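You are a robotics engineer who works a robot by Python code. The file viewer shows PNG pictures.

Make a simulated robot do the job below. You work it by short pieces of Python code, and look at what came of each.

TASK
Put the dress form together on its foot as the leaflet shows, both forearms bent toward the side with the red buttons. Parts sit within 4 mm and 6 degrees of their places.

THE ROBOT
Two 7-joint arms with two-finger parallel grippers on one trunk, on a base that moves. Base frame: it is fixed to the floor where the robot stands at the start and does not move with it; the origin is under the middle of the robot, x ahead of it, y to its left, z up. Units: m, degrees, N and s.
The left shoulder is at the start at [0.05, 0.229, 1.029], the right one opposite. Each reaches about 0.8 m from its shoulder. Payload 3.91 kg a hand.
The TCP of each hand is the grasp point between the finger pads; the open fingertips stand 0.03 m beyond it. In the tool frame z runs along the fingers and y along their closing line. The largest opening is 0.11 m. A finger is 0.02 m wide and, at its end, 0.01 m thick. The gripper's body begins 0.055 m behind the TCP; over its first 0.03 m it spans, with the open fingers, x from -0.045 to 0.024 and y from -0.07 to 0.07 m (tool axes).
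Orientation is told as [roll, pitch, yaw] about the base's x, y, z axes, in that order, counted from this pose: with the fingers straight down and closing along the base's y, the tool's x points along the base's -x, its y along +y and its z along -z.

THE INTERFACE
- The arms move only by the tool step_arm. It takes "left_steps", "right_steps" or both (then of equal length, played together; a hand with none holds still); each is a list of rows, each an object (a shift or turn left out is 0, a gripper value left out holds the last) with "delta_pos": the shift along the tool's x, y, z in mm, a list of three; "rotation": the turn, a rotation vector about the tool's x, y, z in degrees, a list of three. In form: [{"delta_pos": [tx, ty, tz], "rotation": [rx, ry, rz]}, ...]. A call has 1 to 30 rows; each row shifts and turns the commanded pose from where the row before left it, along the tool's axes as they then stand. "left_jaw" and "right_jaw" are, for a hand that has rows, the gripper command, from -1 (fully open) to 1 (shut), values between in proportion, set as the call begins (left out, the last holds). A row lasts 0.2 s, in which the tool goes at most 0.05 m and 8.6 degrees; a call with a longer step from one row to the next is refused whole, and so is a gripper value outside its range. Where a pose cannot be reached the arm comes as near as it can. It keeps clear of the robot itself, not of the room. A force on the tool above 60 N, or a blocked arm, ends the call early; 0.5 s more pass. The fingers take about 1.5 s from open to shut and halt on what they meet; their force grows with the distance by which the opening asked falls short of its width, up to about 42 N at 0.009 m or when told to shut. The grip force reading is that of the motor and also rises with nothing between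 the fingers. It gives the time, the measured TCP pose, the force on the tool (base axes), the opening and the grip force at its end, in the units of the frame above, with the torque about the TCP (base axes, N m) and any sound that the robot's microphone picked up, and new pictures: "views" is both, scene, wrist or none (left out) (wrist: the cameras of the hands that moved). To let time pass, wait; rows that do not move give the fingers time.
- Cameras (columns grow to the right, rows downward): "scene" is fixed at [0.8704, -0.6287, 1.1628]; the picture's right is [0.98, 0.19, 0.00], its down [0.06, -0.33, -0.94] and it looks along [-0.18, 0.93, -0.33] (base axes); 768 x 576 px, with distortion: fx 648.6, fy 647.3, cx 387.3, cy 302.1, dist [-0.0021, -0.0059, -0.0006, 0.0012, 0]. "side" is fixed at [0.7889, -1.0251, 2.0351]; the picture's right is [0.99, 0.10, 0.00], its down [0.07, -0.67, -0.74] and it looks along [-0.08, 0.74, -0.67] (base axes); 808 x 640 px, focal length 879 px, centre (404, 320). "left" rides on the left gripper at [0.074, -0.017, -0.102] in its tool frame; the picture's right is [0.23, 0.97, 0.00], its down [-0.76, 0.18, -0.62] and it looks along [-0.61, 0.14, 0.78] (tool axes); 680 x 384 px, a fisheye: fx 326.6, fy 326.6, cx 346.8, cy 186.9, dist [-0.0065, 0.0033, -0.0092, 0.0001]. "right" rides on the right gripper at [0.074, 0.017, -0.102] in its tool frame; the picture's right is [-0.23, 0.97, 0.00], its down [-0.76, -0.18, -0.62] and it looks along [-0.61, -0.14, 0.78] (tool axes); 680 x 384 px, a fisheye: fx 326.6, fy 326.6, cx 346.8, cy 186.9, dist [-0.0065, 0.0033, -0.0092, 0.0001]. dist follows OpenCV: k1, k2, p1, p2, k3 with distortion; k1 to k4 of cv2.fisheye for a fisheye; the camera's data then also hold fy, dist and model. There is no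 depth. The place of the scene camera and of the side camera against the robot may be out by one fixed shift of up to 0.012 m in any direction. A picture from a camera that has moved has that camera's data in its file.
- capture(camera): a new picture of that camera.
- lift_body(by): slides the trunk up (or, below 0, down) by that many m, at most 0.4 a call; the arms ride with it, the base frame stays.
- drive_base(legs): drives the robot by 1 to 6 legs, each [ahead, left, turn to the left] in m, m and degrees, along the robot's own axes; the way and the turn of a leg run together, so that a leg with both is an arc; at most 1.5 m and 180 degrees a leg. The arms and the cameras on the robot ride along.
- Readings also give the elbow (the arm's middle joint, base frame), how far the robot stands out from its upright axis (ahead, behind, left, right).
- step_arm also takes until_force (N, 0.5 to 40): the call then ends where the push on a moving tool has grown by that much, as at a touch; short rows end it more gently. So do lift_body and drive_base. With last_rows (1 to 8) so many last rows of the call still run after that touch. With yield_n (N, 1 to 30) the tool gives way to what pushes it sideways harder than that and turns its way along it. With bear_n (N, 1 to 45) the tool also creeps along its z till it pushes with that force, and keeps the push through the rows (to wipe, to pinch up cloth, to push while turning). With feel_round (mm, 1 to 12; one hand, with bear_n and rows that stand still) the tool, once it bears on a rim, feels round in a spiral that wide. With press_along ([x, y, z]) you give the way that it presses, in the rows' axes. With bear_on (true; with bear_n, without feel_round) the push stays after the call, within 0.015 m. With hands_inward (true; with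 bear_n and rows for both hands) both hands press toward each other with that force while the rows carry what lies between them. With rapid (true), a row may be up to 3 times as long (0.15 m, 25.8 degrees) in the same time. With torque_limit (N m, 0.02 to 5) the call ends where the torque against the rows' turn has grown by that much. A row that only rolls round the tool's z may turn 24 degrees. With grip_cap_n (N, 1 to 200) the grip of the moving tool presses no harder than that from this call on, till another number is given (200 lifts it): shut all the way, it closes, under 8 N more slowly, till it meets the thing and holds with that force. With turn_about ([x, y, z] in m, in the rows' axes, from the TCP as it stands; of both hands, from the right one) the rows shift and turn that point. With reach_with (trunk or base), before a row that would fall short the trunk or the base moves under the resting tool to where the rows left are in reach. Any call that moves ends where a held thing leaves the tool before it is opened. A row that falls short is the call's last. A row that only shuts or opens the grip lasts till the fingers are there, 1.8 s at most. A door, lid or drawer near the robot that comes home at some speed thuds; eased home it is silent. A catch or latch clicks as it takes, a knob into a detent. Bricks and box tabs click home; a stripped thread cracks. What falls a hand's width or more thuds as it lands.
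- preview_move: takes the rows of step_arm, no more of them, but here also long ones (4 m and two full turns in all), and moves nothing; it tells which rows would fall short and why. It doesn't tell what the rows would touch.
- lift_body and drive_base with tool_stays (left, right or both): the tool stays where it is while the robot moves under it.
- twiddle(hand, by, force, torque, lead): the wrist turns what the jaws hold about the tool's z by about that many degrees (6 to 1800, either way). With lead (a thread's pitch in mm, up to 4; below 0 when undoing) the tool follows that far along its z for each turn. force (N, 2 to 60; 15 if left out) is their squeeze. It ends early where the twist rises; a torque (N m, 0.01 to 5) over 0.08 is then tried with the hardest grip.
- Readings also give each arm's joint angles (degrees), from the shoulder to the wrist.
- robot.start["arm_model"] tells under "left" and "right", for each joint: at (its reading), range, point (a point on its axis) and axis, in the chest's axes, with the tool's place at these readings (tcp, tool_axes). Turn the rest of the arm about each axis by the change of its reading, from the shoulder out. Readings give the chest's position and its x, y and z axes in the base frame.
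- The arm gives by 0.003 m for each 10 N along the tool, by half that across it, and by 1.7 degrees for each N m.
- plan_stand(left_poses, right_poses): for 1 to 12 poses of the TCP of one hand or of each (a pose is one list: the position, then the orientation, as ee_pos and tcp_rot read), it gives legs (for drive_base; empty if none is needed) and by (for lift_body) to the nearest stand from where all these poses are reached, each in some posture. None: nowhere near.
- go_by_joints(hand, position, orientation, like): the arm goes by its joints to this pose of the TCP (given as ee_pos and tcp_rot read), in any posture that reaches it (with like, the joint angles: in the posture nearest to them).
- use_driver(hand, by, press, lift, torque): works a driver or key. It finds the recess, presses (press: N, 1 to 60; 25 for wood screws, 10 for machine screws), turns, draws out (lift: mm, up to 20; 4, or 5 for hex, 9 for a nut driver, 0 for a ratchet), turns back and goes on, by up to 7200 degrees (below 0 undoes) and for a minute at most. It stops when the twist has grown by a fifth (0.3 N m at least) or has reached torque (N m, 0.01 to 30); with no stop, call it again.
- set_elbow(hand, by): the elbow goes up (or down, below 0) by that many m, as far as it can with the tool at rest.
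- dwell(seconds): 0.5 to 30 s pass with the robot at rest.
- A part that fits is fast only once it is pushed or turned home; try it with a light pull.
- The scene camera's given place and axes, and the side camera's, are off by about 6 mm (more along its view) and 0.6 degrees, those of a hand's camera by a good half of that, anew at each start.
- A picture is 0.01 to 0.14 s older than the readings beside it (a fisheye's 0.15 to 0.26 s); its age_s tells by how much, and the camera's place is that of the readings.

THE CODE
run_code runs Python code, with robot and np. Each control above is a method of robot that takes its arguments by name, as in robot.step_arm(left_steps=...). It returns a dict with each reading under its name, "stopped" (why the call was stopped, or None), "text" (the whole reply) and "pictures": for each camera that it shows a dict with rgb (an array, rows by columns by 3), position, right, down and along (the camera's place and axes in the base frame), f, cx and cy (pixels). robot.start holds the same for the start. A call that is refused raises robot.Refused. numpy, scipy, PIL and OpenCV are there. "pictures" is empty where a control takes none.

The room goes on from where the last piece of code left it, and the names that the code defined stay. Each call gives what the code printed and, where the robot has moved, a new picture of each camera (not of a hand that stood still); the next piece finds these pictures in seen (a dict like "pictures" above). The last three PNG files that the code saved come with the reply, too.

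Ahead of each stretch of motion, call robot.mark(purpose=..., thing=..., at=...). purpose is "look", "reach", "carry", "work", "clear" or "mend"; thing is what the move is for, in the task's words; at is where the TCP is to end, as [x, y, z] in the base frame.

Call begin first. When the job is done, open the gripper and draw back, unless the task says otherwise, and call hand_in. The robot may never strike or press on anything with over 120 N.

Request:
begin()

```text
The code runs in /workdir/runs/start0.
time: 0.0
left_ee_pos: [0.5204, 0.2149, 1.0014]
left_tcp_rot: [0.0, 0.0, 0.0]
left_contact_force: [-0.3, 0.3, -0.1]
left_torque: [-0.02, 0.03, -0.02]
left_width: 0.1099
left_finger_force: 0.0
left_joint angles: [96.3, 34.9, -69.1, 78.2, 90.2, -115.0, 44.4]
left_elbow: [0.3151, 0.3926, 1.0635]
right_ee_pos: [0.3731, -0.187, 0.9544]
right_tcp_rot: [0.0, 0.1, 0.0]
right_contact_force: [0.3, 0.1, 0.3]
right_torque: [0.04, -0.01, 0.02]
right_width: 0.1096
right_finger_force: 0.1
right_joint angles: [83.6, 46.1, -59.0, 118.8, -80.7, 115.2, -106.4]
right_elbow: [0.2778, -0.4398, 1.0144]
trunk travel left (down, up): [-0.249, 0.254]
robot x, y, heading: [0.0005, 0.0025, 0.1]
stands out: [0.569, 0.295, 0.463, 0.51]
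chest position: [-0.0002, 0.0012, 1.0289]
chest axes: [[1.0, 0.0, 0.0], [0.0, 1.0, 0.0], [0.0, 0.0, 1.0]]
at 0 s; pictures: scene, right, left, side
```

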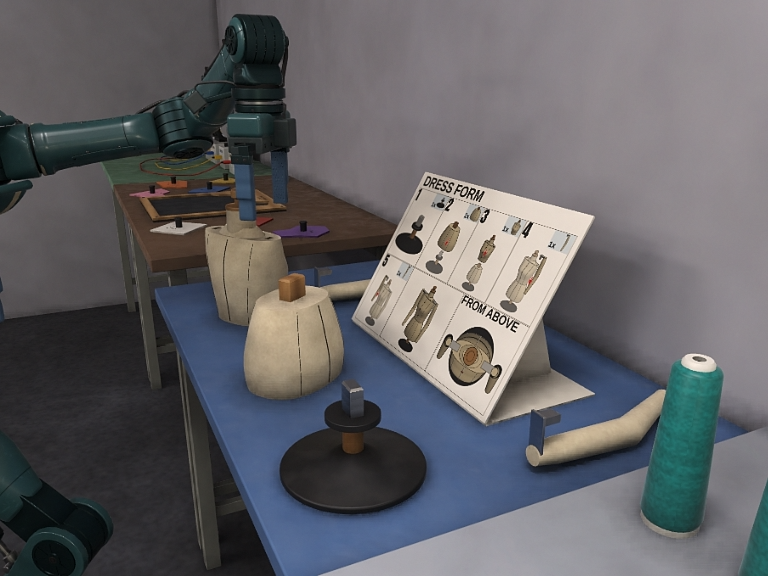

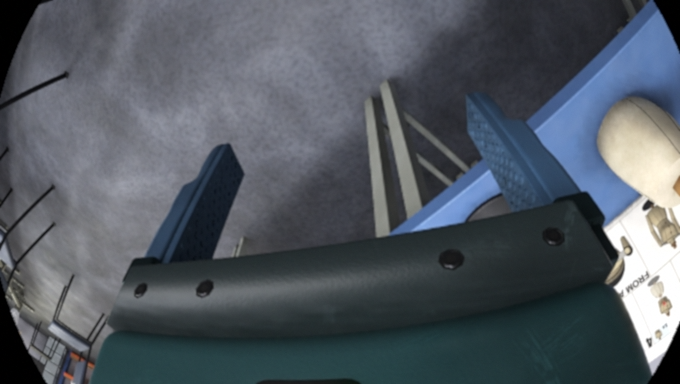

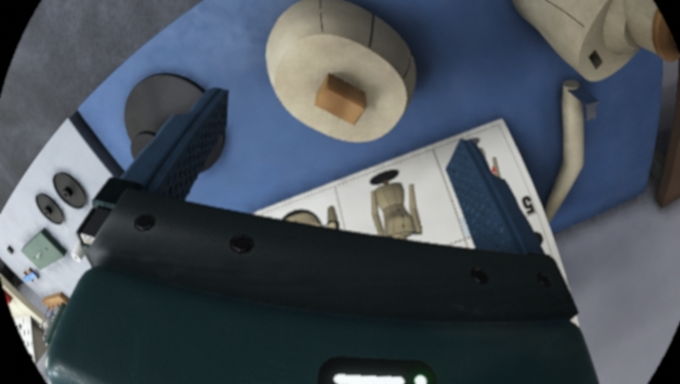

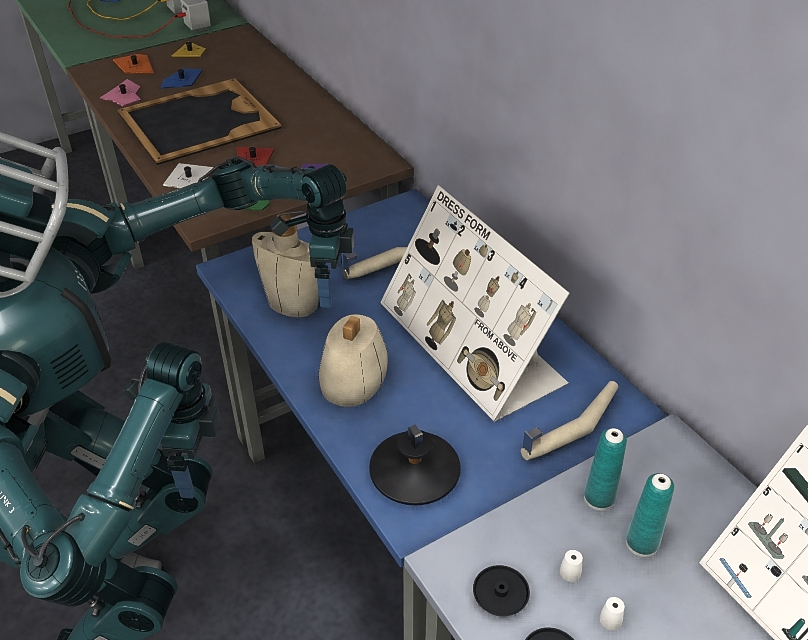

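```python
from PIL import Image
import cv2
print(robot.start.keys())
P0=robot.start['pictures']
for k,v in P0.items():
    print(k,{a:(b if a!='rgb' else b.shape) for a,b in v.items()})
def crop(p,box,s,name):
    im=Image.fromarray(p['rgb'] if isinstance(p,dict) else p).crop(box)
    im=im.resize((int(im.width*s),int(im.height*s)),Image.BICUBIC); im.save(name)
crop(P0['scene'],(340,160,610,430),4.5,'a.png')
crop(P0['side'],(370,175,580,425),5,'b.png')
print(robot.start['arm_model'])
```

```text
dict_keys(['stopped', 'text', 'time', 'left_ee_pos', 'left_tcp_rot', 'left_contact_force', 'left_torque', 'left_width', 'left_finger_force', 'left_joint angles', 'left_elbow', 'right_ee_pos', 'right_tcp_rot', 'right_contact_force', 'right_torque', 'right_width', 'right_finger_force', 'right_joint angles', 'right_elbow', 'trunk travel left (down, up)', 'robot x, y, heading', 'stands out', 'chest position', 'chest axes', 'pictures', 'arm_model'])
scene {'position': array([ 0.8704, -0.6287,  1.1628]), 'right': array([0.9821, 0.1884, 0.    ]), 'down': array([ 0.063 , -0.3284, -0.9424]), 'along': array([-0.1775,  0.9256, -0.3344]), 'f': 648.6, 'cx': 387.3, 'cy': 302.1, 'fy': 647.3, 'dist': array([-0.0021, -0.0059, -0.0006,  0.0012,  0.    ]), 'model': 'radial', 'age_s': 0.041, 'rgb': (576, 768, 3)}
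right {'position': array([ 0.2979, -0.1701,  1.0547]), 'right': array([ 2.292e-01,  9.734e-01, -4.000e-04]), 'down': array([ 0.76  , -0.1787,  0.6249]), 'along': array([ 0.6082, -0.1436, -0.7808]), 'f': 326.6, 'cx': 346.8, 'cy': 186.9, 'fy': 326.6, 'dist': array([-0.0065,  0.0033, -0.0092,  0.0001]), 'model': 'fisheye', 'age_s': 0.198, 'rgb': (384, 680, 3)}
left {'position': array([0.4462, 0.1981, 1.1039]), 'right': array([-0.2287,  0.9735,  0.    ]), 'down': array([0.762 , 0.1789, 0.6224]), 'along': array([ 0.6058,  0.1423, -0.7827]), 'f': 326.6, 'cx': 346.8, 'cy': 186.9, 'fy': 326.6, 'dist': array([-0.0065,  0.0033, -0.0092,  0.0001]), 'model': 'fisheye', 'age_s': 0.176, 'rgb': (384, 680, 3)}
side {'position': array([ 0.7889, -1.0251,  2.0351]), 'right': array([0.9945, 0.1045, 0.    ]), 'down': array([ 0.0701, -0.6672, -0.7416]), 'along': array([-0.0775,  0.7375, -0.6709]), 'f': 879.2, 'cx': 404.0, 'cy': 320.0, 'age_s': 0.02, 'rgb': (640, 808, 3)}
{'left': {'at': [96.26, 34.92, -69.12, 78.23, 90.19, -114.97, 44.38], 'range': [[-66.0, 170.0], [-23.0, 147.0], [-147.0, 147.0], [2.0, 144.0], [-164.0, 164.0], [-115.0, 115.0], [-172.0, 172.0]], 'point': [[0.05, 0.1646, 0.0], [0.05, 0.229, 0.0], [0.1258, 0.2822, 0.0083], [0.3125, 0.3911, 0.036], [0.3887, 0.3446, 0.0766], [0.5211, 0.2154, 0.1627], [0.5211, 0.2155, 0.1077]], 'axis': [[0.0, -1.0, 0.0], [-0.1091, 0.0, 0.994], [-0.8151, -0.5724, -0.0895], [0.3047, -0.2922, -0.9065], [-0.6486, 0.6333, -0.4222], [-0.6985, -0.7156, -0.0004], [-0.0003, -0.0003, 1.0]], 'slides': [False, False, False, False, False, False, False], 'tcp': [0.5211, 0.2155, -0.0273], 'tool_axes': [[-1.0, -0.0013, -0.0003], [-0.0013, 1.0, 0.0003], [0.0003, 0.0003, -1.0]]}, 'right': {'at': [83.62, 46.1, -59.02, 118.85, -80.71, 115.16, -106.4], 'range': [[-66.0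, 170.0], [-23.0, 147.0], [-147.0, 147.0], [2.0, 144.0], [-164.0, 164.0], [-115.0, 115.0], [-172.0, 172.0]], 'point': [[0.05, -0.1646, 0.0], [0.05, -0.229, 0.0], [0.1141, -0.296, -0.0072], [0.277, -0.4405, -0.015], [0.3201, -0.364, 0.0287], [0.3722, -0.1869, 0.1154], [0.3722, -0.1869, 0.0604]], 'axis': [[0.0, -1.0, 0.0], [-0.1111, 0.0, -0.9938], [0.6891, -0.7206, -0.077], [-0.2733, -0.3569, 0.8933], [0.2554, 0.8684, 0.4251], [-0.9593, 0.2823, -0.0001], [0.0001, -0.0002, -1.0]], 'slides': [False, False, False, False, False, False, False], 'tcp': [0.3722, -0.1869, -0.0746], 'tool_axes': [[-1.0, -0.0001, -0.0001], [-0.0001, 1.0, -0.0002], [0.0001, -0.0002, -1.0]]}}
at 0 s; pictures: a.png, b.png
```

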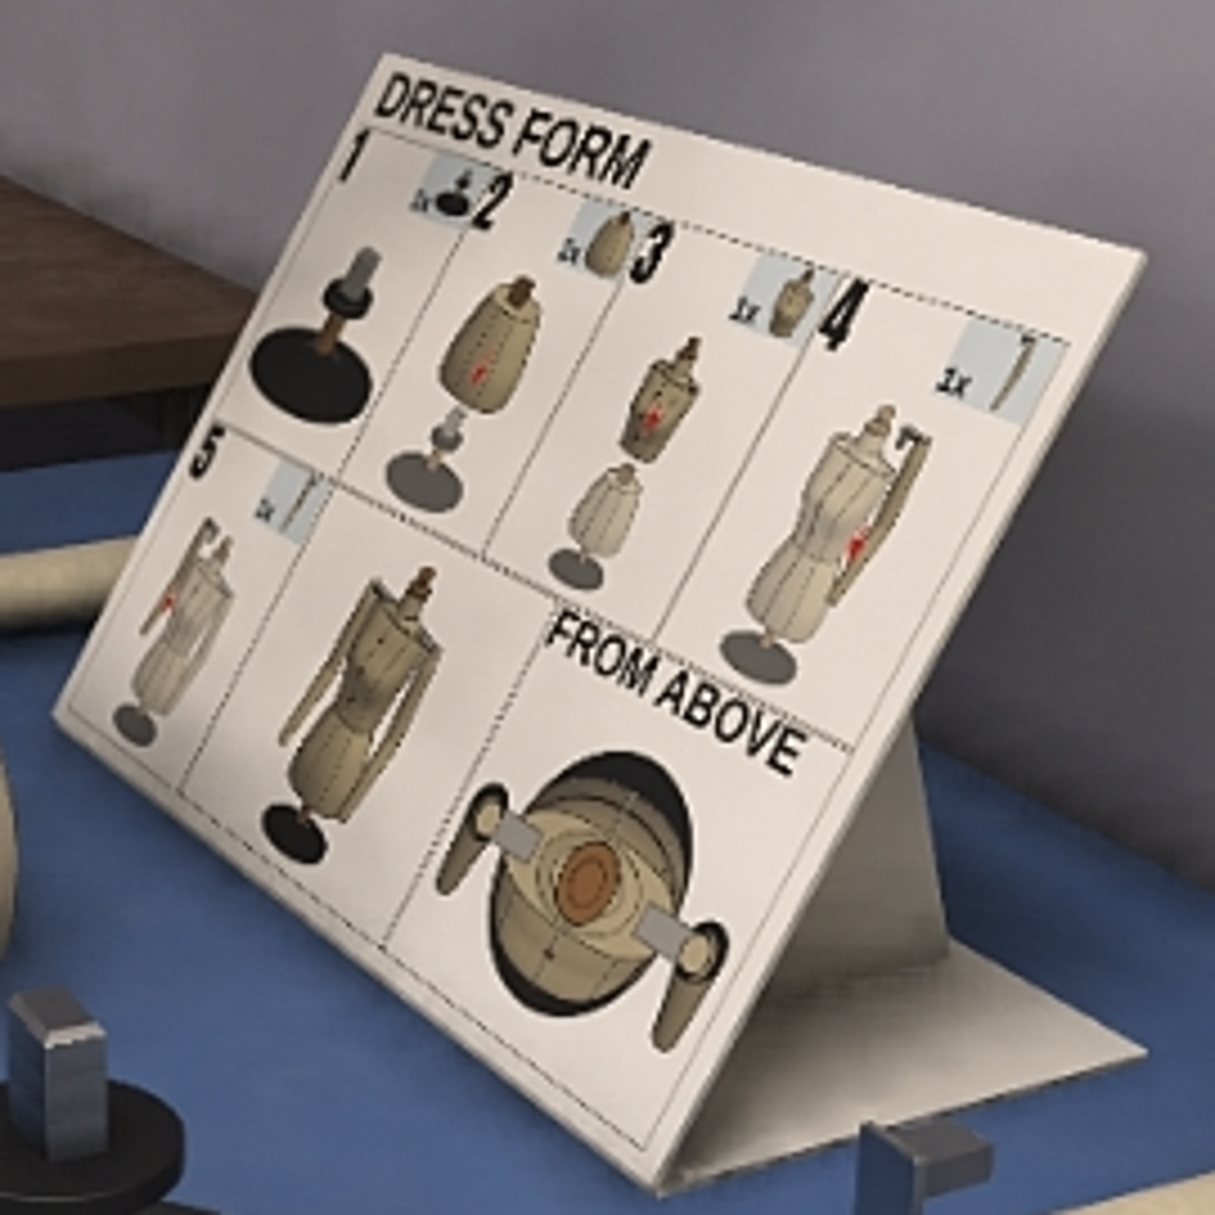

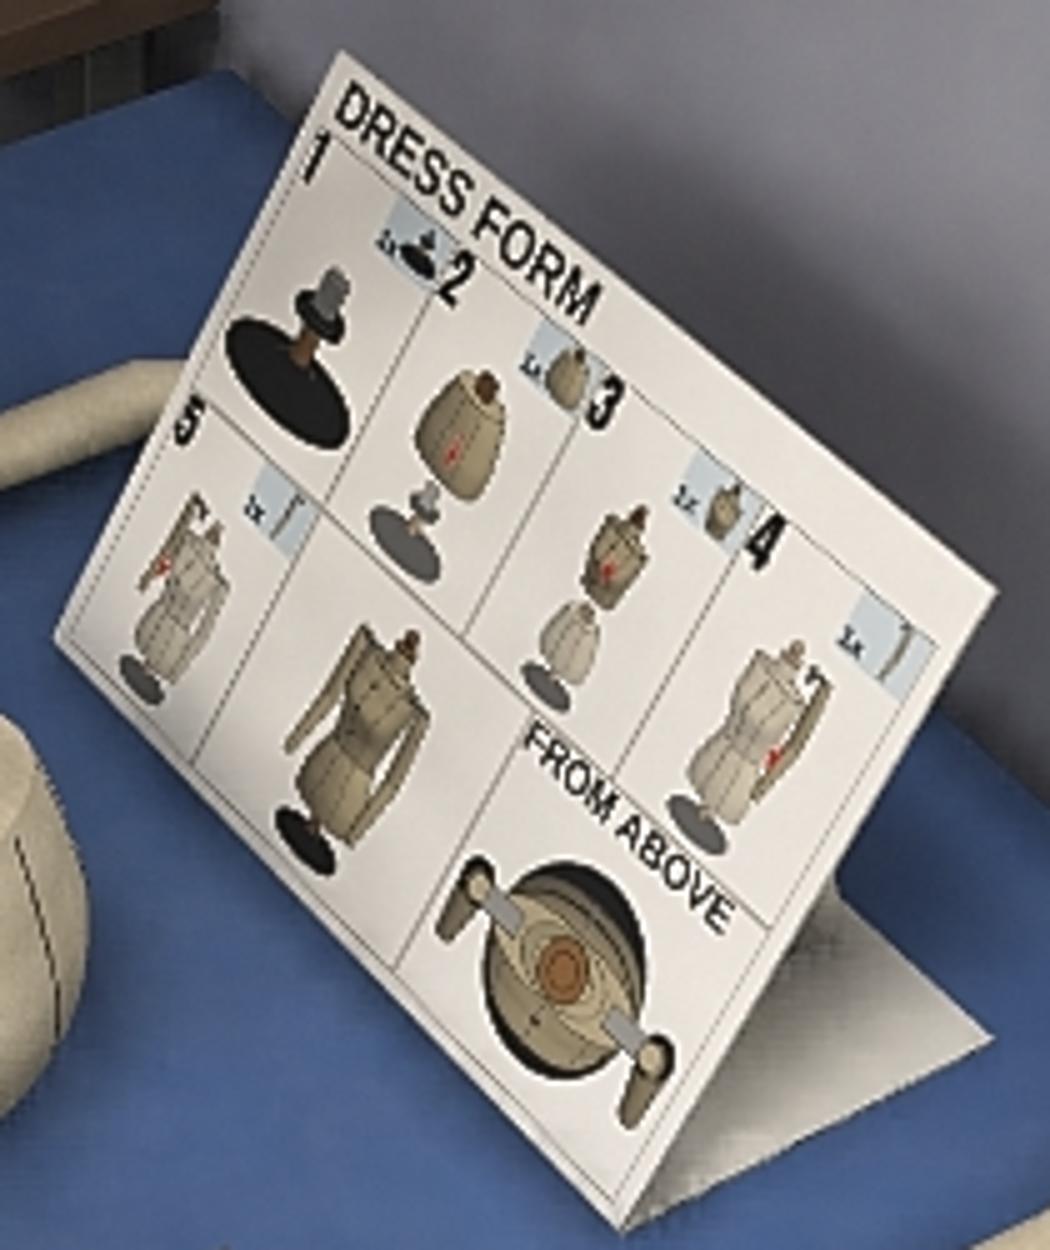

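```python
def cap(cam,n=6):
    acc=None
    for i in range(n):
        r=robot.capture(camera=cam)
        p=r['pictures'][cam]
        acc=p['rgb'].astype(float) if acc is None else acc+p['rgb']
    p=dict(p); p['rgb']=(acc/n).round().astype(np.uint8)
    return p
S0=cap('scene'); D0=cap('side'); L0=cap('left'); R0=cap('right')
crop(S0,(190,190,380,410),5.5,'a.png')
crop(S0,(270,365,440,525),7,'b.png')
crop(S0,(510,375,690,480),7,'c.png')
```

```text
at 0 s; pictures: a.png, b.png, c.png
```

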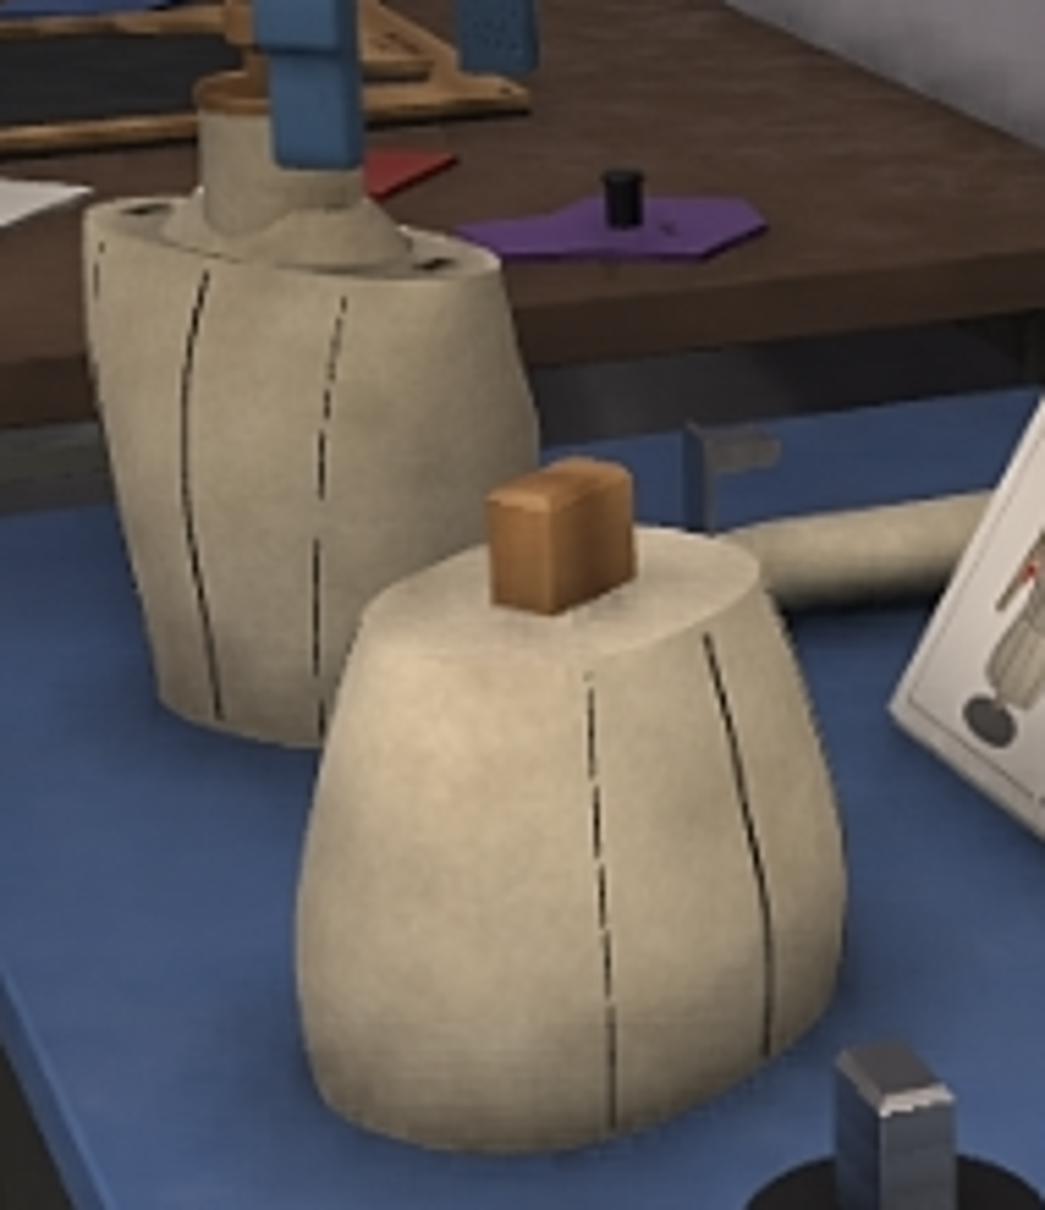

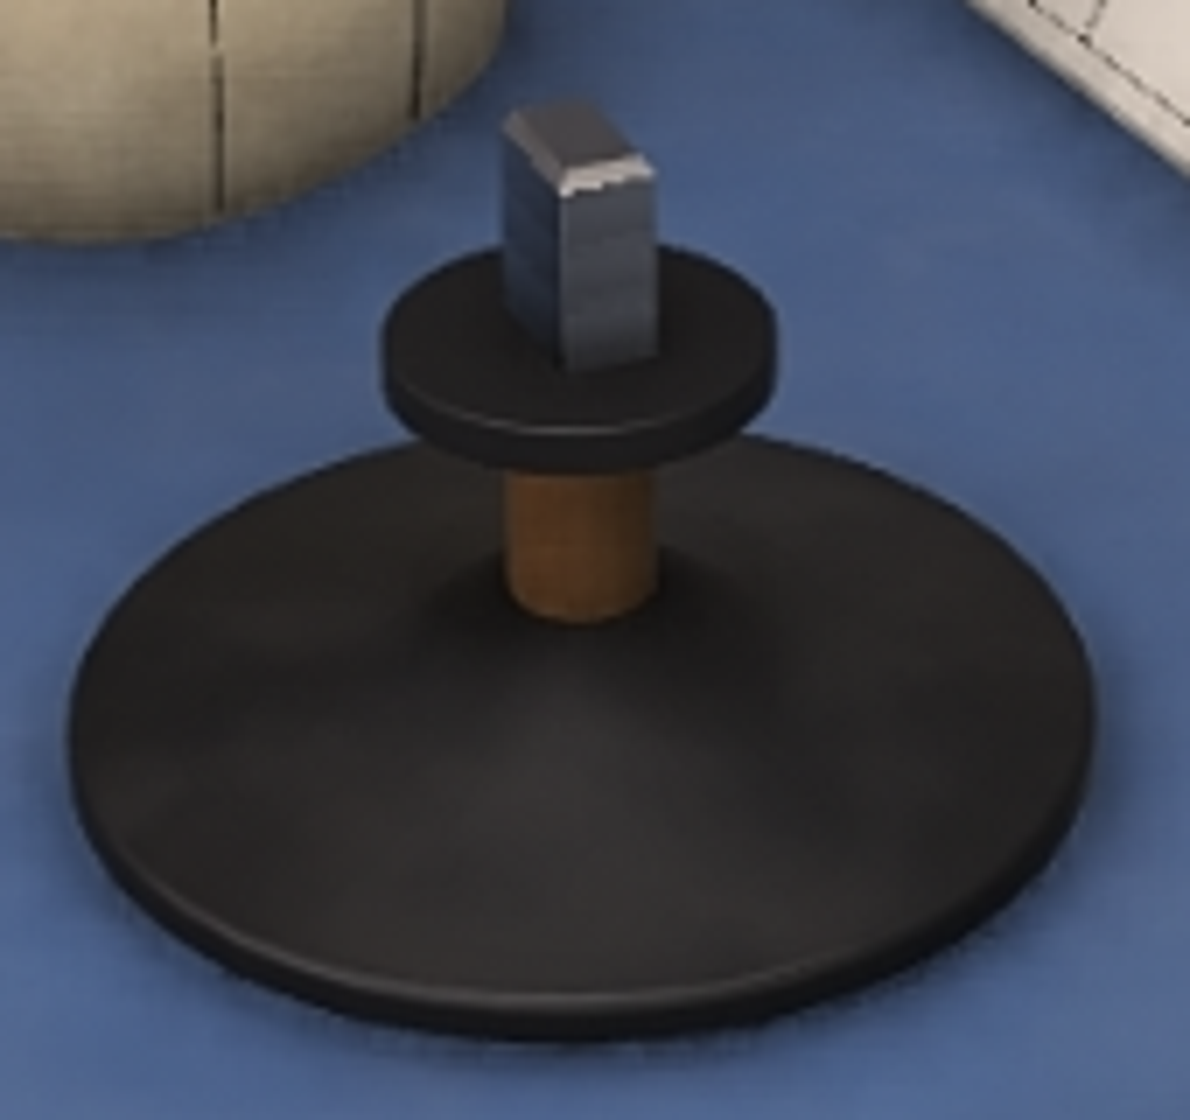

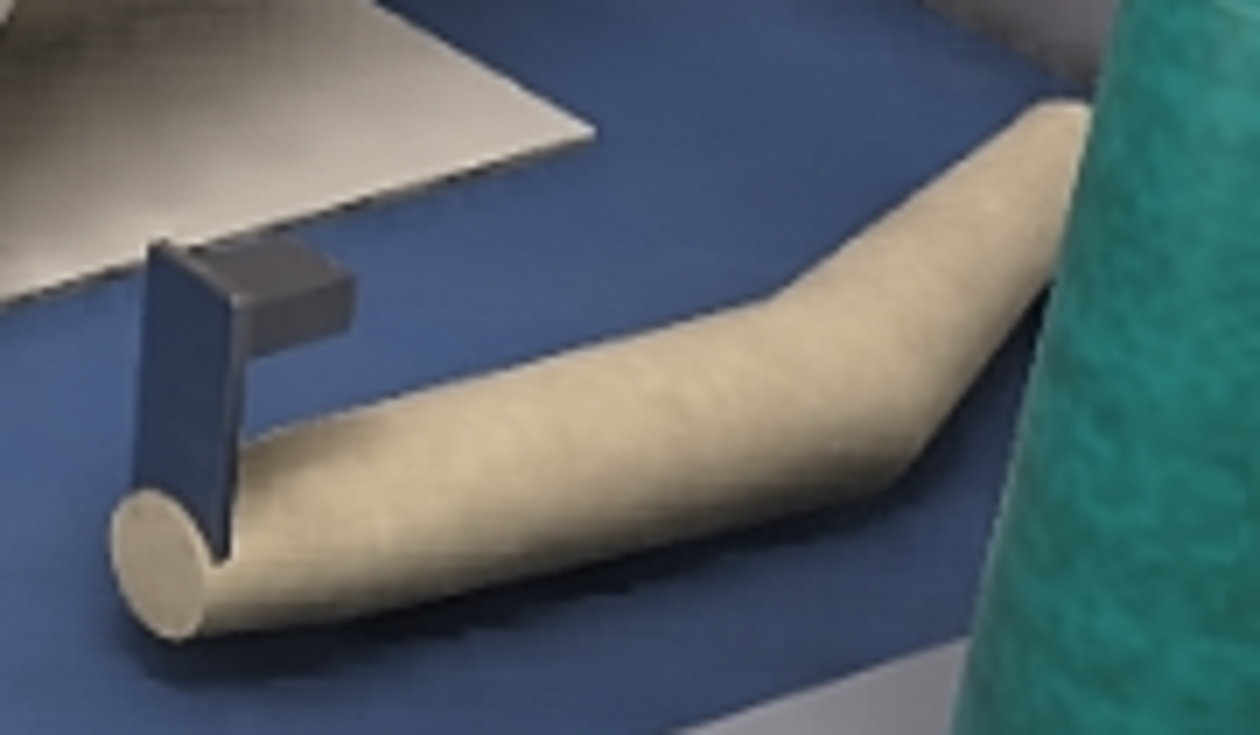

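```python
crop(D0,(240,200,420,415),5.5,'a.png')
crop(D0,(360,370,630,515),5,'b.png')
crop(L0,(0,0,680,300),2.2,'c.png')
```

```text
at 0 s; pictures: a.png, b.png, c.png
```

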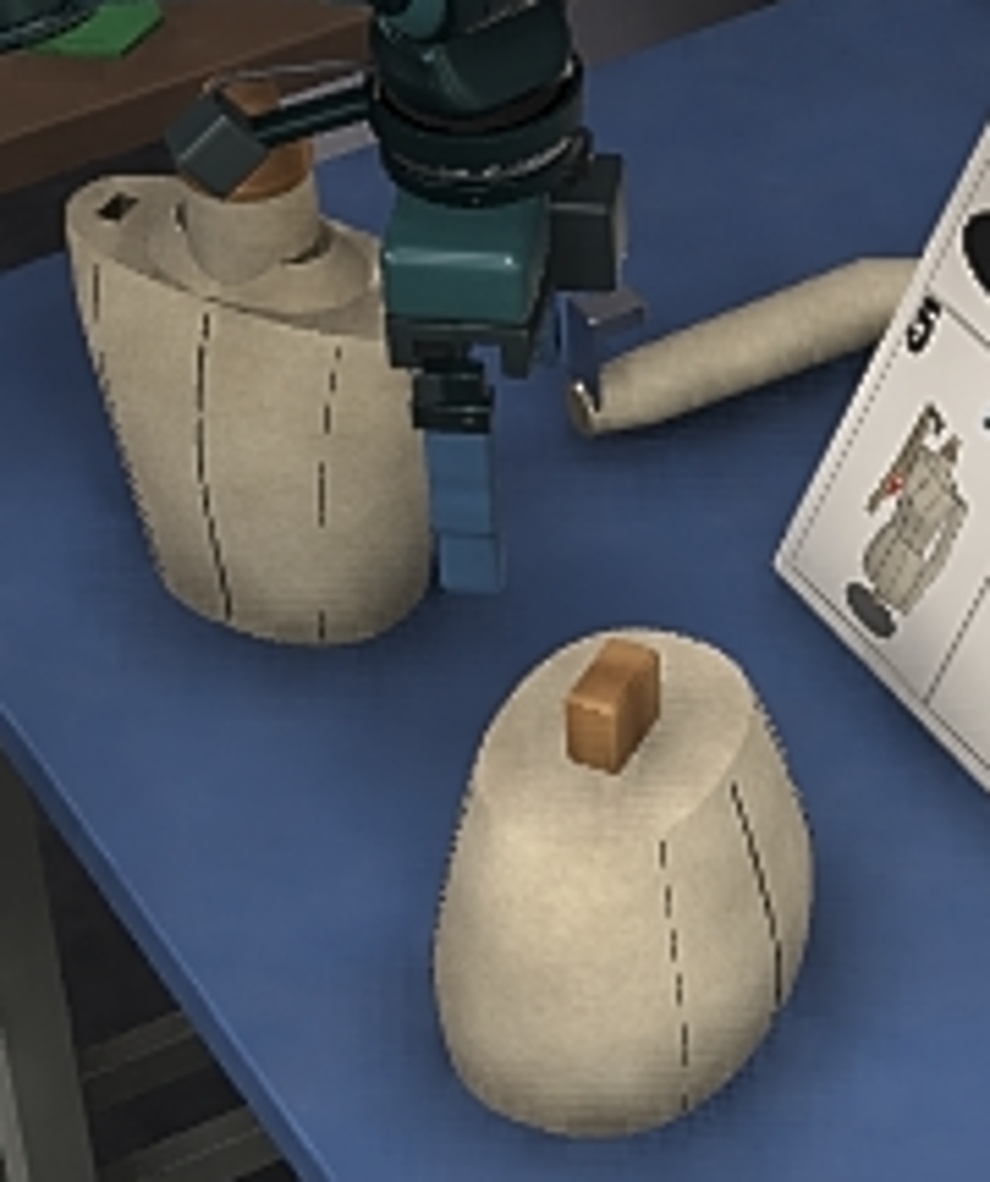

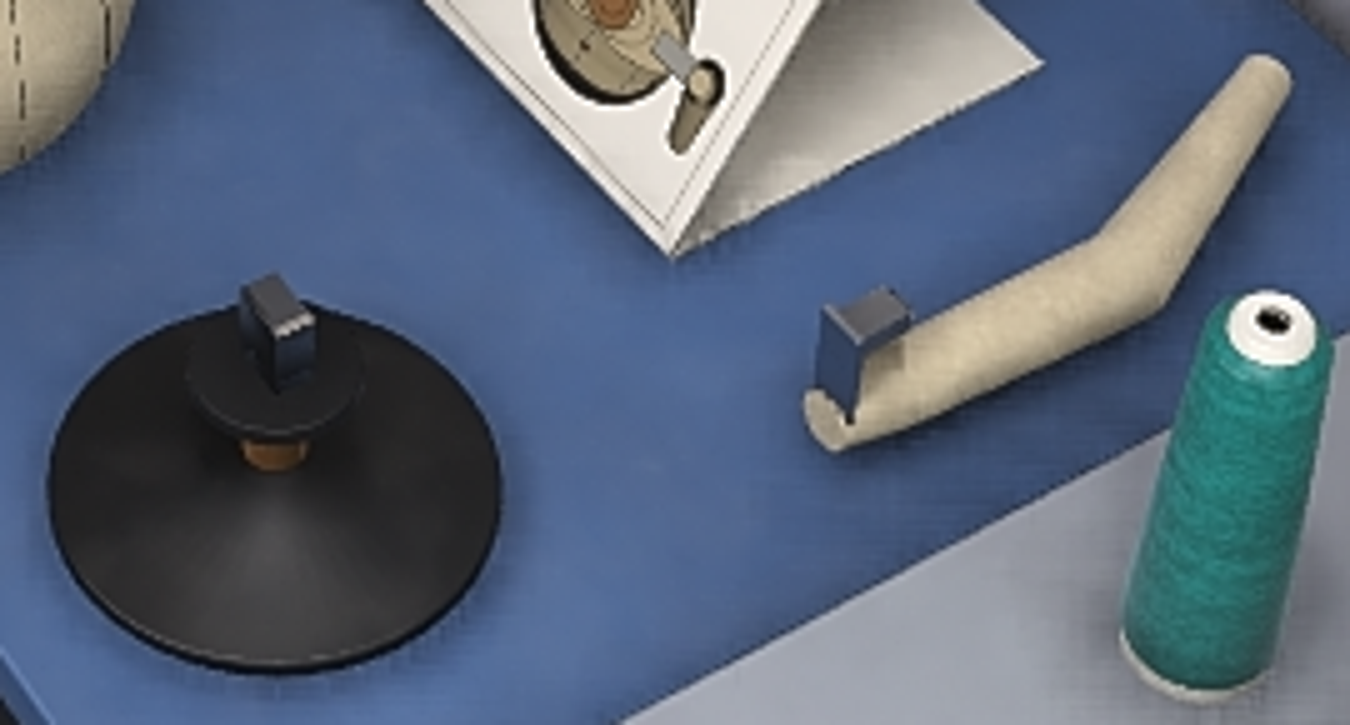

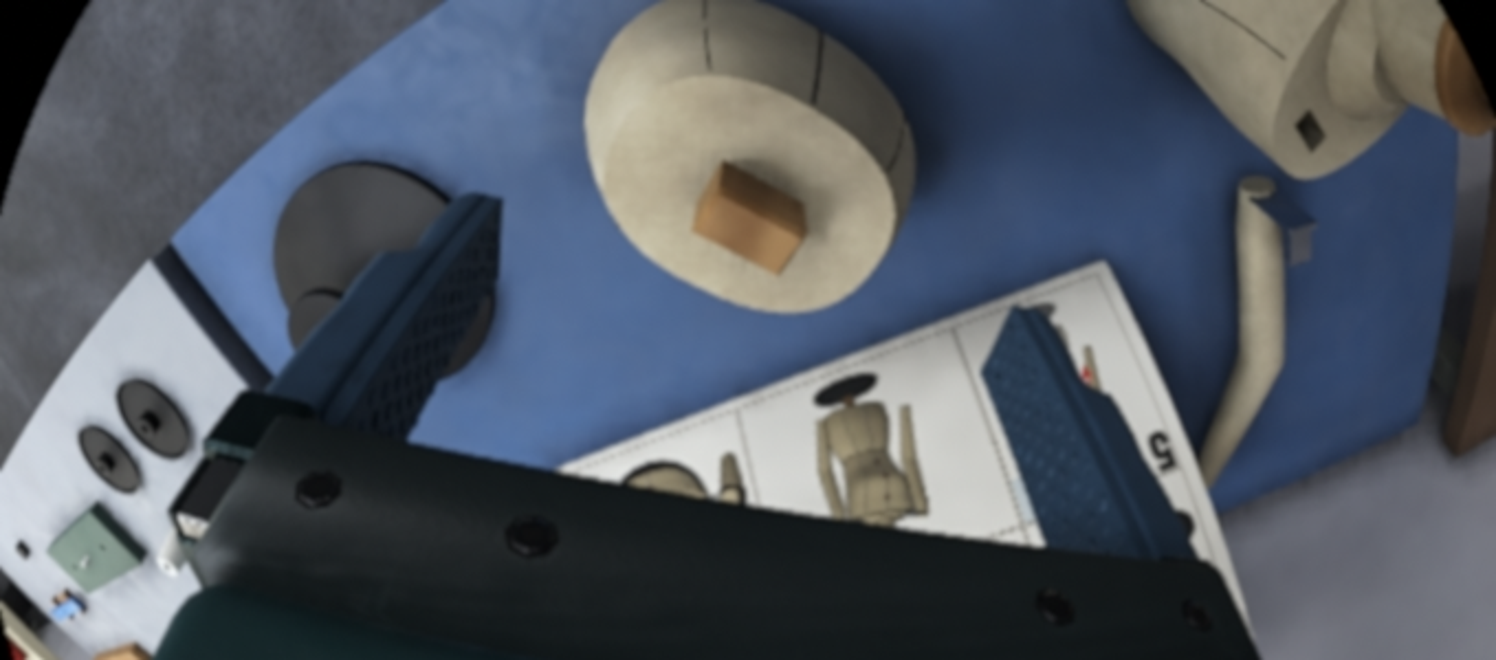

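```python
from scipy.spatial.transform import Rotation as Rot
from scipy.optimize import least_squares
np.set_printoptions(precision=4,suppress=True,linewidth=160)
def KM(p): return np.array([[p['f'],0,p['cx']],[0,p.get('fy',p['f']),p['cy']],[0,0,1.]])
def CR(p):
    R=np.array([p['right'],p['down'],p['along']],float)
    u,s,vt=np.linalg.svd(R); return u@vt
def proj(p,X):
    X=np.atleast_2d(np.array(X,float)); c=(X-p['position'])@CR(p).T
    K=KM(p)
    if p.get('model')=='fisheye':
        r=np.hypot(c[:,0],c[:,1]); th=np.arctan2(r,c[:,2]); k=p['dist']
        td=th*(1+k[0]*th**2+k[1]*th**4+k[2]*th**6+k[3]*th**8)
        x=c[:,0]/np.maximum(r,1e-12)*td; y=c[:,1]/np.maximum(r,1e-12)*td
    else:
        x=c[:,0]/c[:,2]; y=c[:,1]/c[:,2]
        if 'dist' in p:
            k1,k2,p1,p2,k3=p['dist']; r2=x*x+y*y; g=1+k1*r2+k2*r2**2+k3*r2**3
            x,y=x*g+2*p1*x*y+p2*(r2+2*x*x), y*g+p1*(r2+2*y*y)+2*p2*x*y
    return np.stack([K[0,0]*x+K[0,2],K[1,1]*y+K[1,2]],1)
def ray(p,uv):
    uv=np.array(uv,float); K=KM(p)
    if p.get('model')=='fisheye':
        x=(uv[0]-K[0,2])/K[0,0]; y=(uv[1]-K[1,2])/K[1,1]; td=np.hypot(x,y); k=p['dist']; th=td
        for i in range(30): th=td/(1+k[0]*th**2+k[1]*th**4+k[2]*th**6+k[3]*th**8)
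        c=np.array([x/td*np.sin(th),y/td*np.sin(th),np.cos(th)])
    else:
        n=cv2.undistortPoints(uv.reshape(1,1,2),K,np.array(p.get('dist',np.zeros(5)),float)).ravel()
        c=np.array([n[0],n[1],1.])
    d=CR(p).T@c; return np.array(p['position'],float),d/np.linalg.norm(d)
def tri(*obs):
    A=np.zeros((3,3)); b=np.zeros(3)
    for p,uv in obs:
        o,d=ray(p,uv); M=np.eye(3)-np.outer(d,d); A+=M; b+=M@o
    X=np.linalg.solve(A,b)
    return X,[ (proj(p,X)[0]-np.array(uv)).round(1) for p,uv in obs]
def onz(p,uv,z):
    o,d=ray(p,uv); return o+d*(z-o[2])/d[2]
def cc(box0,s,x,y): return (box0[0]+(x+.5)/s-.5, box0[1]+(y+.5)/s-.5)
sA=lambda x,y:cc((190,190),5.5,x,y); sB=lambda x,y:cc((270,365),7,x,y); sC=lambda x,y:cc((510,375),7,x,y)
dA=lambda x,y:cc((240,200),5.5,x,y); dB=lambda x,y:cc((360,370),5,x,y); lA=lambda x,y:cc((0,0),2.2,x,y)
sL=lambda x,y:cc((340,160),4.5,x,y); dL=lambda x,y:cc((370,175),5,x,y)
pts={
'foot top':[(S0,sB(577,135)),(D0,dB(277,298))],
'hip tenon top':[(S0,sA(562,478)),(D0,dA(613,675))],
'leaf BL':[(S0,sL(52,715)),(D0,dL(54,637)),(L0,lA(1105,260))],
'leaf BR':[(S0,sL(657,1193)),(D0,dL(622,1230))],
'leaf TL':[(S0,sL(385,55)),(D0,dL(340,50))],
'leaf TR':[(S0,sL(1145,252)),(D0,dL(997,592))],
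'leaf base':[(S0,sC(596,130)),(D0,dB(1045,63))],
'armR top':[(S0,sC(158,565)),(D0,dB(826,421))],
'armR plate corner':[(S0,sC(237,297)),(D0,dB(860,342))],
'armR tip':[(S0,sC(1070,115)),(D0,dB(1270,75))],
'chest hole L':[(S0,sA(147,209)),(D0,dA(117,207))],
'chest hole R':[(S0,sA(432,264)),(L0,lA(1310,131))],
'armL top':[(D0,dA(582,408)),(L0,lA(1257,187))],
'armL peg':[(S0,sA(775,445)),(D0,dA(637,305)),(L0,lA(1301,262))],
'cone':[(S0,(698,361)),(D0,dB(1272,320))],
'table corner':[(S0,(155,289)),(D0,(197,265))],
}
for k,v in pts.items(): print(k,*tri(*v))
```

```text
foot top [0.7027 0.0152 0.8272] [array([-2.8,  0.9]), array([ 1.7, -0.7])]
hip tenon top [0.5581 0.2307 0.8803] [array([-3.8,  1.2]), array([ 2.7, -1.1])]
leaf BL [0.5819 0.4581 0.7283] [array([-6.3,  2.1]), array([1.1, 2.5]), array([3.8, 8.9])]
leaf BR [0.8506 0.1507 0.7136] [array([-3.9,  0.2]), array([ 2.6, -0.2])]
leaf TL [0.7031 0.5647 0.989 ] [array([-4.9,  0.7]), array([ 4.2, -0.6])]
leaf TR [0.9688 0.2295 0.9889] [array([-5.9, -0.2]), array([4. , 0.5])]
leaf base [1.0022 0.2662 0.7184] [array([-4.6, -0.6]), array([3.1, 0.5])]
armR top [0.9093 0.0542 0.7347] [array([-3.9, -0.2]), array([2.4, 0.1])]
armR plate corner [0.9169 0.0446 0.7925] [array([-4.6, -0.3]), array([2.8, 0.2])]
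armR tip [1.0887 0.2445 0.7421] [array([-4.9, -1.1]), array([3.1, 1. ])]
chest hole L [0.3241 0.4788 0.886 ] [array([-3.9,  1.4]), array([ 3.1, -1.6])]
chest hole R [0.4483 0.413  0.8862] [array([-5.9,  2.7]), array([ 2. , 13.2])]
armL top [0.4878 0.5129 0.758 ] [array([-2. ,  2.5]), array([2.5, 5. ])]
armL peg [0.5161 0.5538 0.7871] [array([-6.5,  3.1]), array([2.4, 1. ]), array([3.3, 7.9])]
cone [ 1.0427 -0.0367  0.9118] [array([-7.6, -1.9]), array([3.8, 1.4])]
table corner [0.129  0.5663 0.7234] [array([-2.9,  1.3]), array([ 2.3, -1.5])]
at 0 s; pictures: none, as the robot has not moved
```

```python
def bright(p,g=0.6): return (255*(p['rgb']/255.)**g).astype(np.uint8)
crop(bright(S0),(170,70,310,250),7,'a.png')
crop(bright(D0),(130,330,250,520),6.5,'b.png')
src=np.float32([sL(385,55),sL(1145,252),sL(657,1193),sL(52,715)]); dst=np.float32([[0,0],[1400,0],[1400,1050],[0,1050]])
Image.fromarray(cv2.warpPerspective(S0['rgb'],cv2.getPerspectiveTransform(src,dst),(1400,1050),flags=cv2.INTER_CUBIC)).save('c.png')
```

```text
at 0 s; pictures: a.png, b.png, c.png
```

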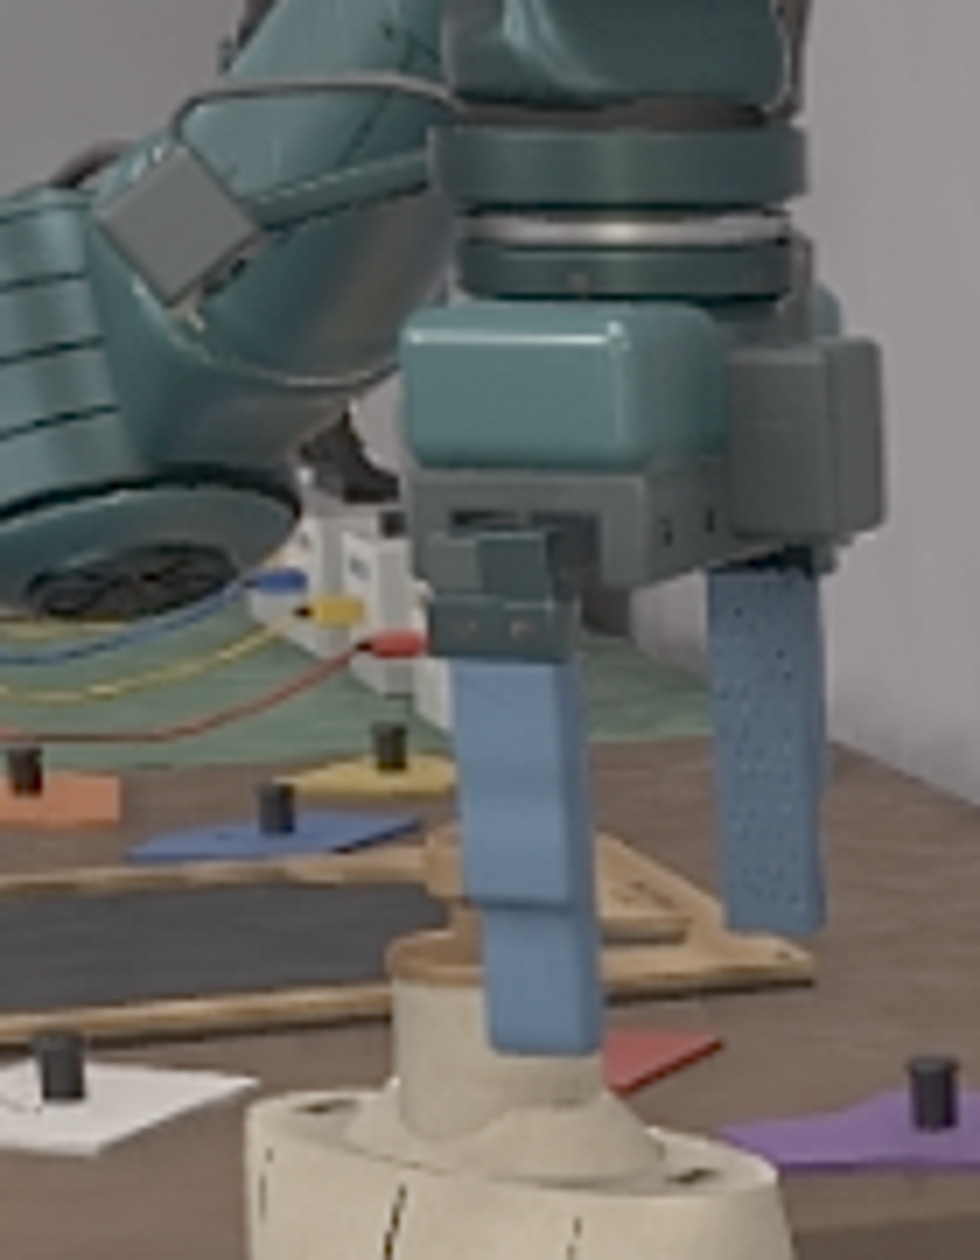

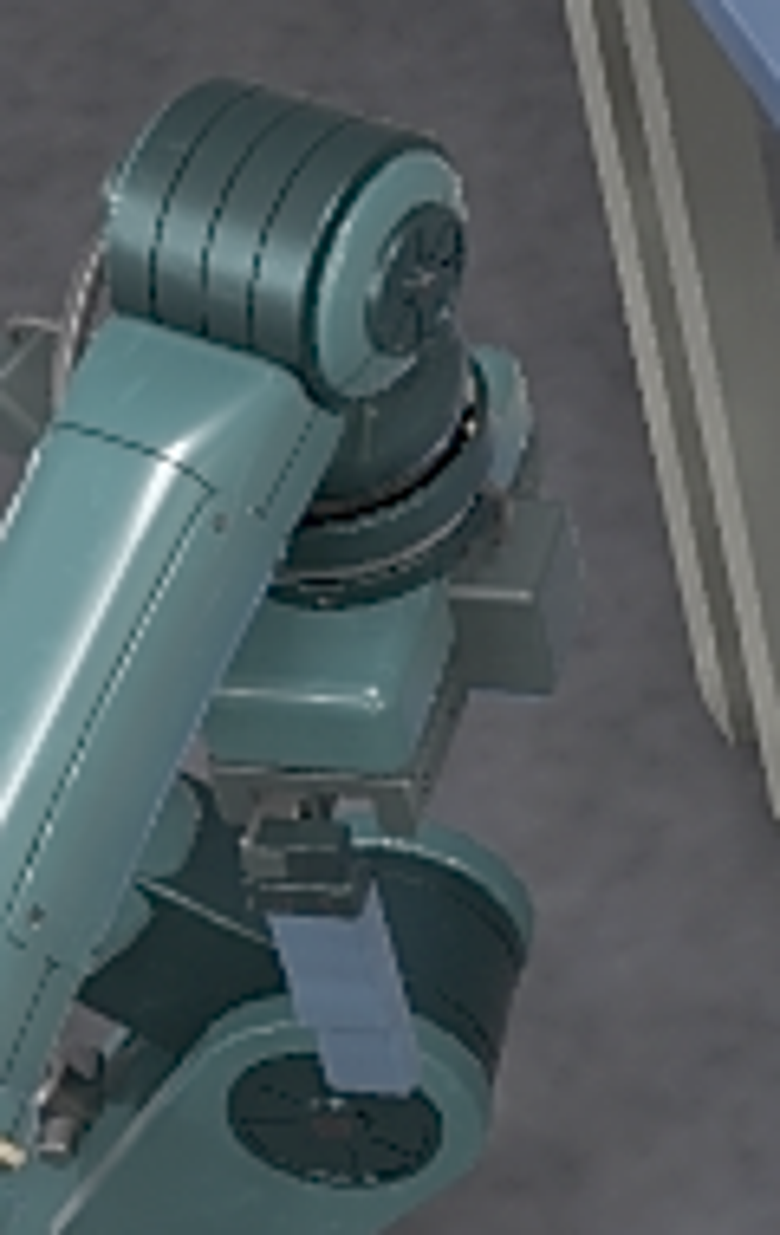

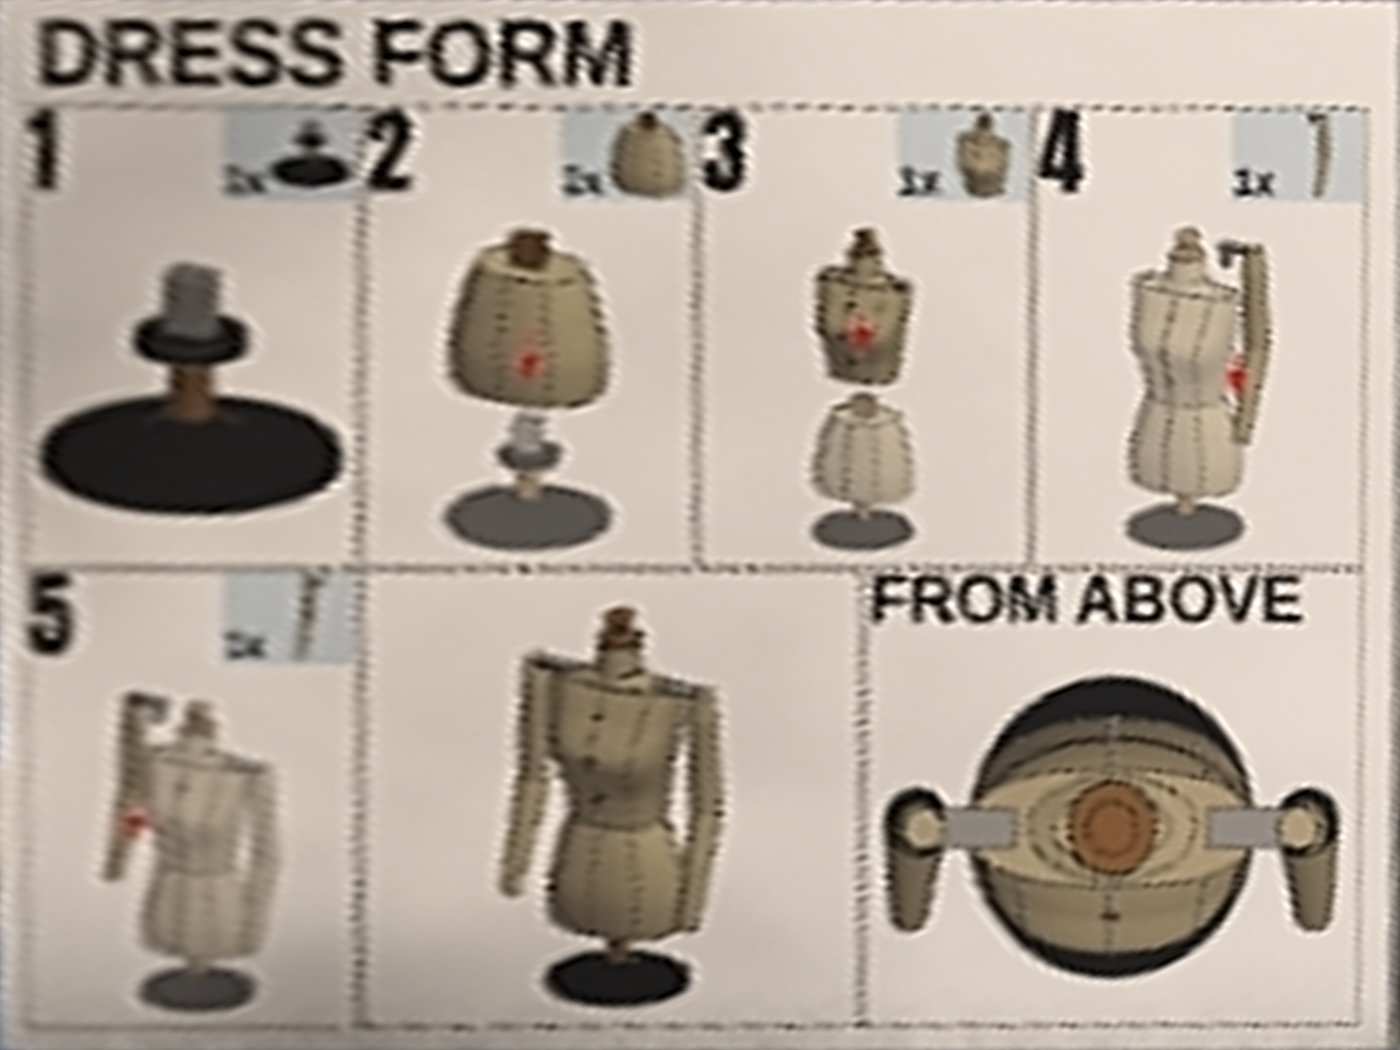

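```python
R_BASE=np.diag([-1.,1,-1])
def rpy2R(rpy): return Rot.from_euler('xyz',rpy,degrees=True).as_matrix()@R_BASE
def R2rpy(R): return Rot.from_matrix(R@R_BASE.T).as_euler('xyz',degrees=True)
def pose(r,h): return np.array(r[h+'_ee_pos'],float),rpy2R(r[h+'_tcp_rot'])
def boxedges(lo,hi):
    c=np.array([[x,y,z] for x in (lo[0],hi[0]) for y in (lo[1],hi[1]) for z in (lo[2],hi[2])])
    return [np.linspace(c[i],c[j],8) for i in range(8) for j in range(i+1,8) if bin(i^j).count('1')==1]
def fingers(w): return boxedges([-.01,w/2,0.0],[.01,w/2+.01,.03])+boxedges([-.01,-w/2-.01,0.0],[.01,-w/2,.03])
def tf(T,ls): return [l@T[1].T+T[0] for l in ls]
def overlay(p,lines,box,s,name=None,g=0.7,dots=None,col=(255,255,0)):
    im=Image.fromarray(bright(p,g)).crop(box); im=np.array(im.resize((int(im.width*s),int(im.height*s)),Image.BICUBIC))
    for l in lines:
        uv=(proj(p,l)-np.array(box[:2])+.5)*s-.5
        cv2.polylines(im,[(uv*16).round().astype(np.int32)],False,col,1,cv2.LINE_AA,4)
    if dots is not None:
        for d in dots:
            uv=(np.array(d)-np.array(box[:2])+.5)*s-.5
            cv2.circle(im,tuple((uv*16).round().astype(int)),24,(255,0,0),-1,cv2.LINE_AA,4)
    if name: Image.fromarray(im).save(name)
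    return im
st=robot.start
TL0=pose(st,'left'); TR0=pose(st,'right')
overlay(L0,tf(TL0,fingers(.11)),(110,0,530,220),3.5,'a.png')
overlay(R0,tf(TR0,fingers(.11)),(180,40,680,300),3,'b.png')
a=overlay(S0,tf(TL0,fingers(.11)),(220,160,300,240),7); b=overlay(D0,tf(TL0,fingers(.11)),(290,240,370,320),7); c=overlay(D0,tf(TR0,fingers(.11)),(150,440,210,520),7)
Image.fromarray(np.hstack([a,b,c])).save('c.png')
```

```text
at 0 s; pictures: a.png, b.png, c.png
```

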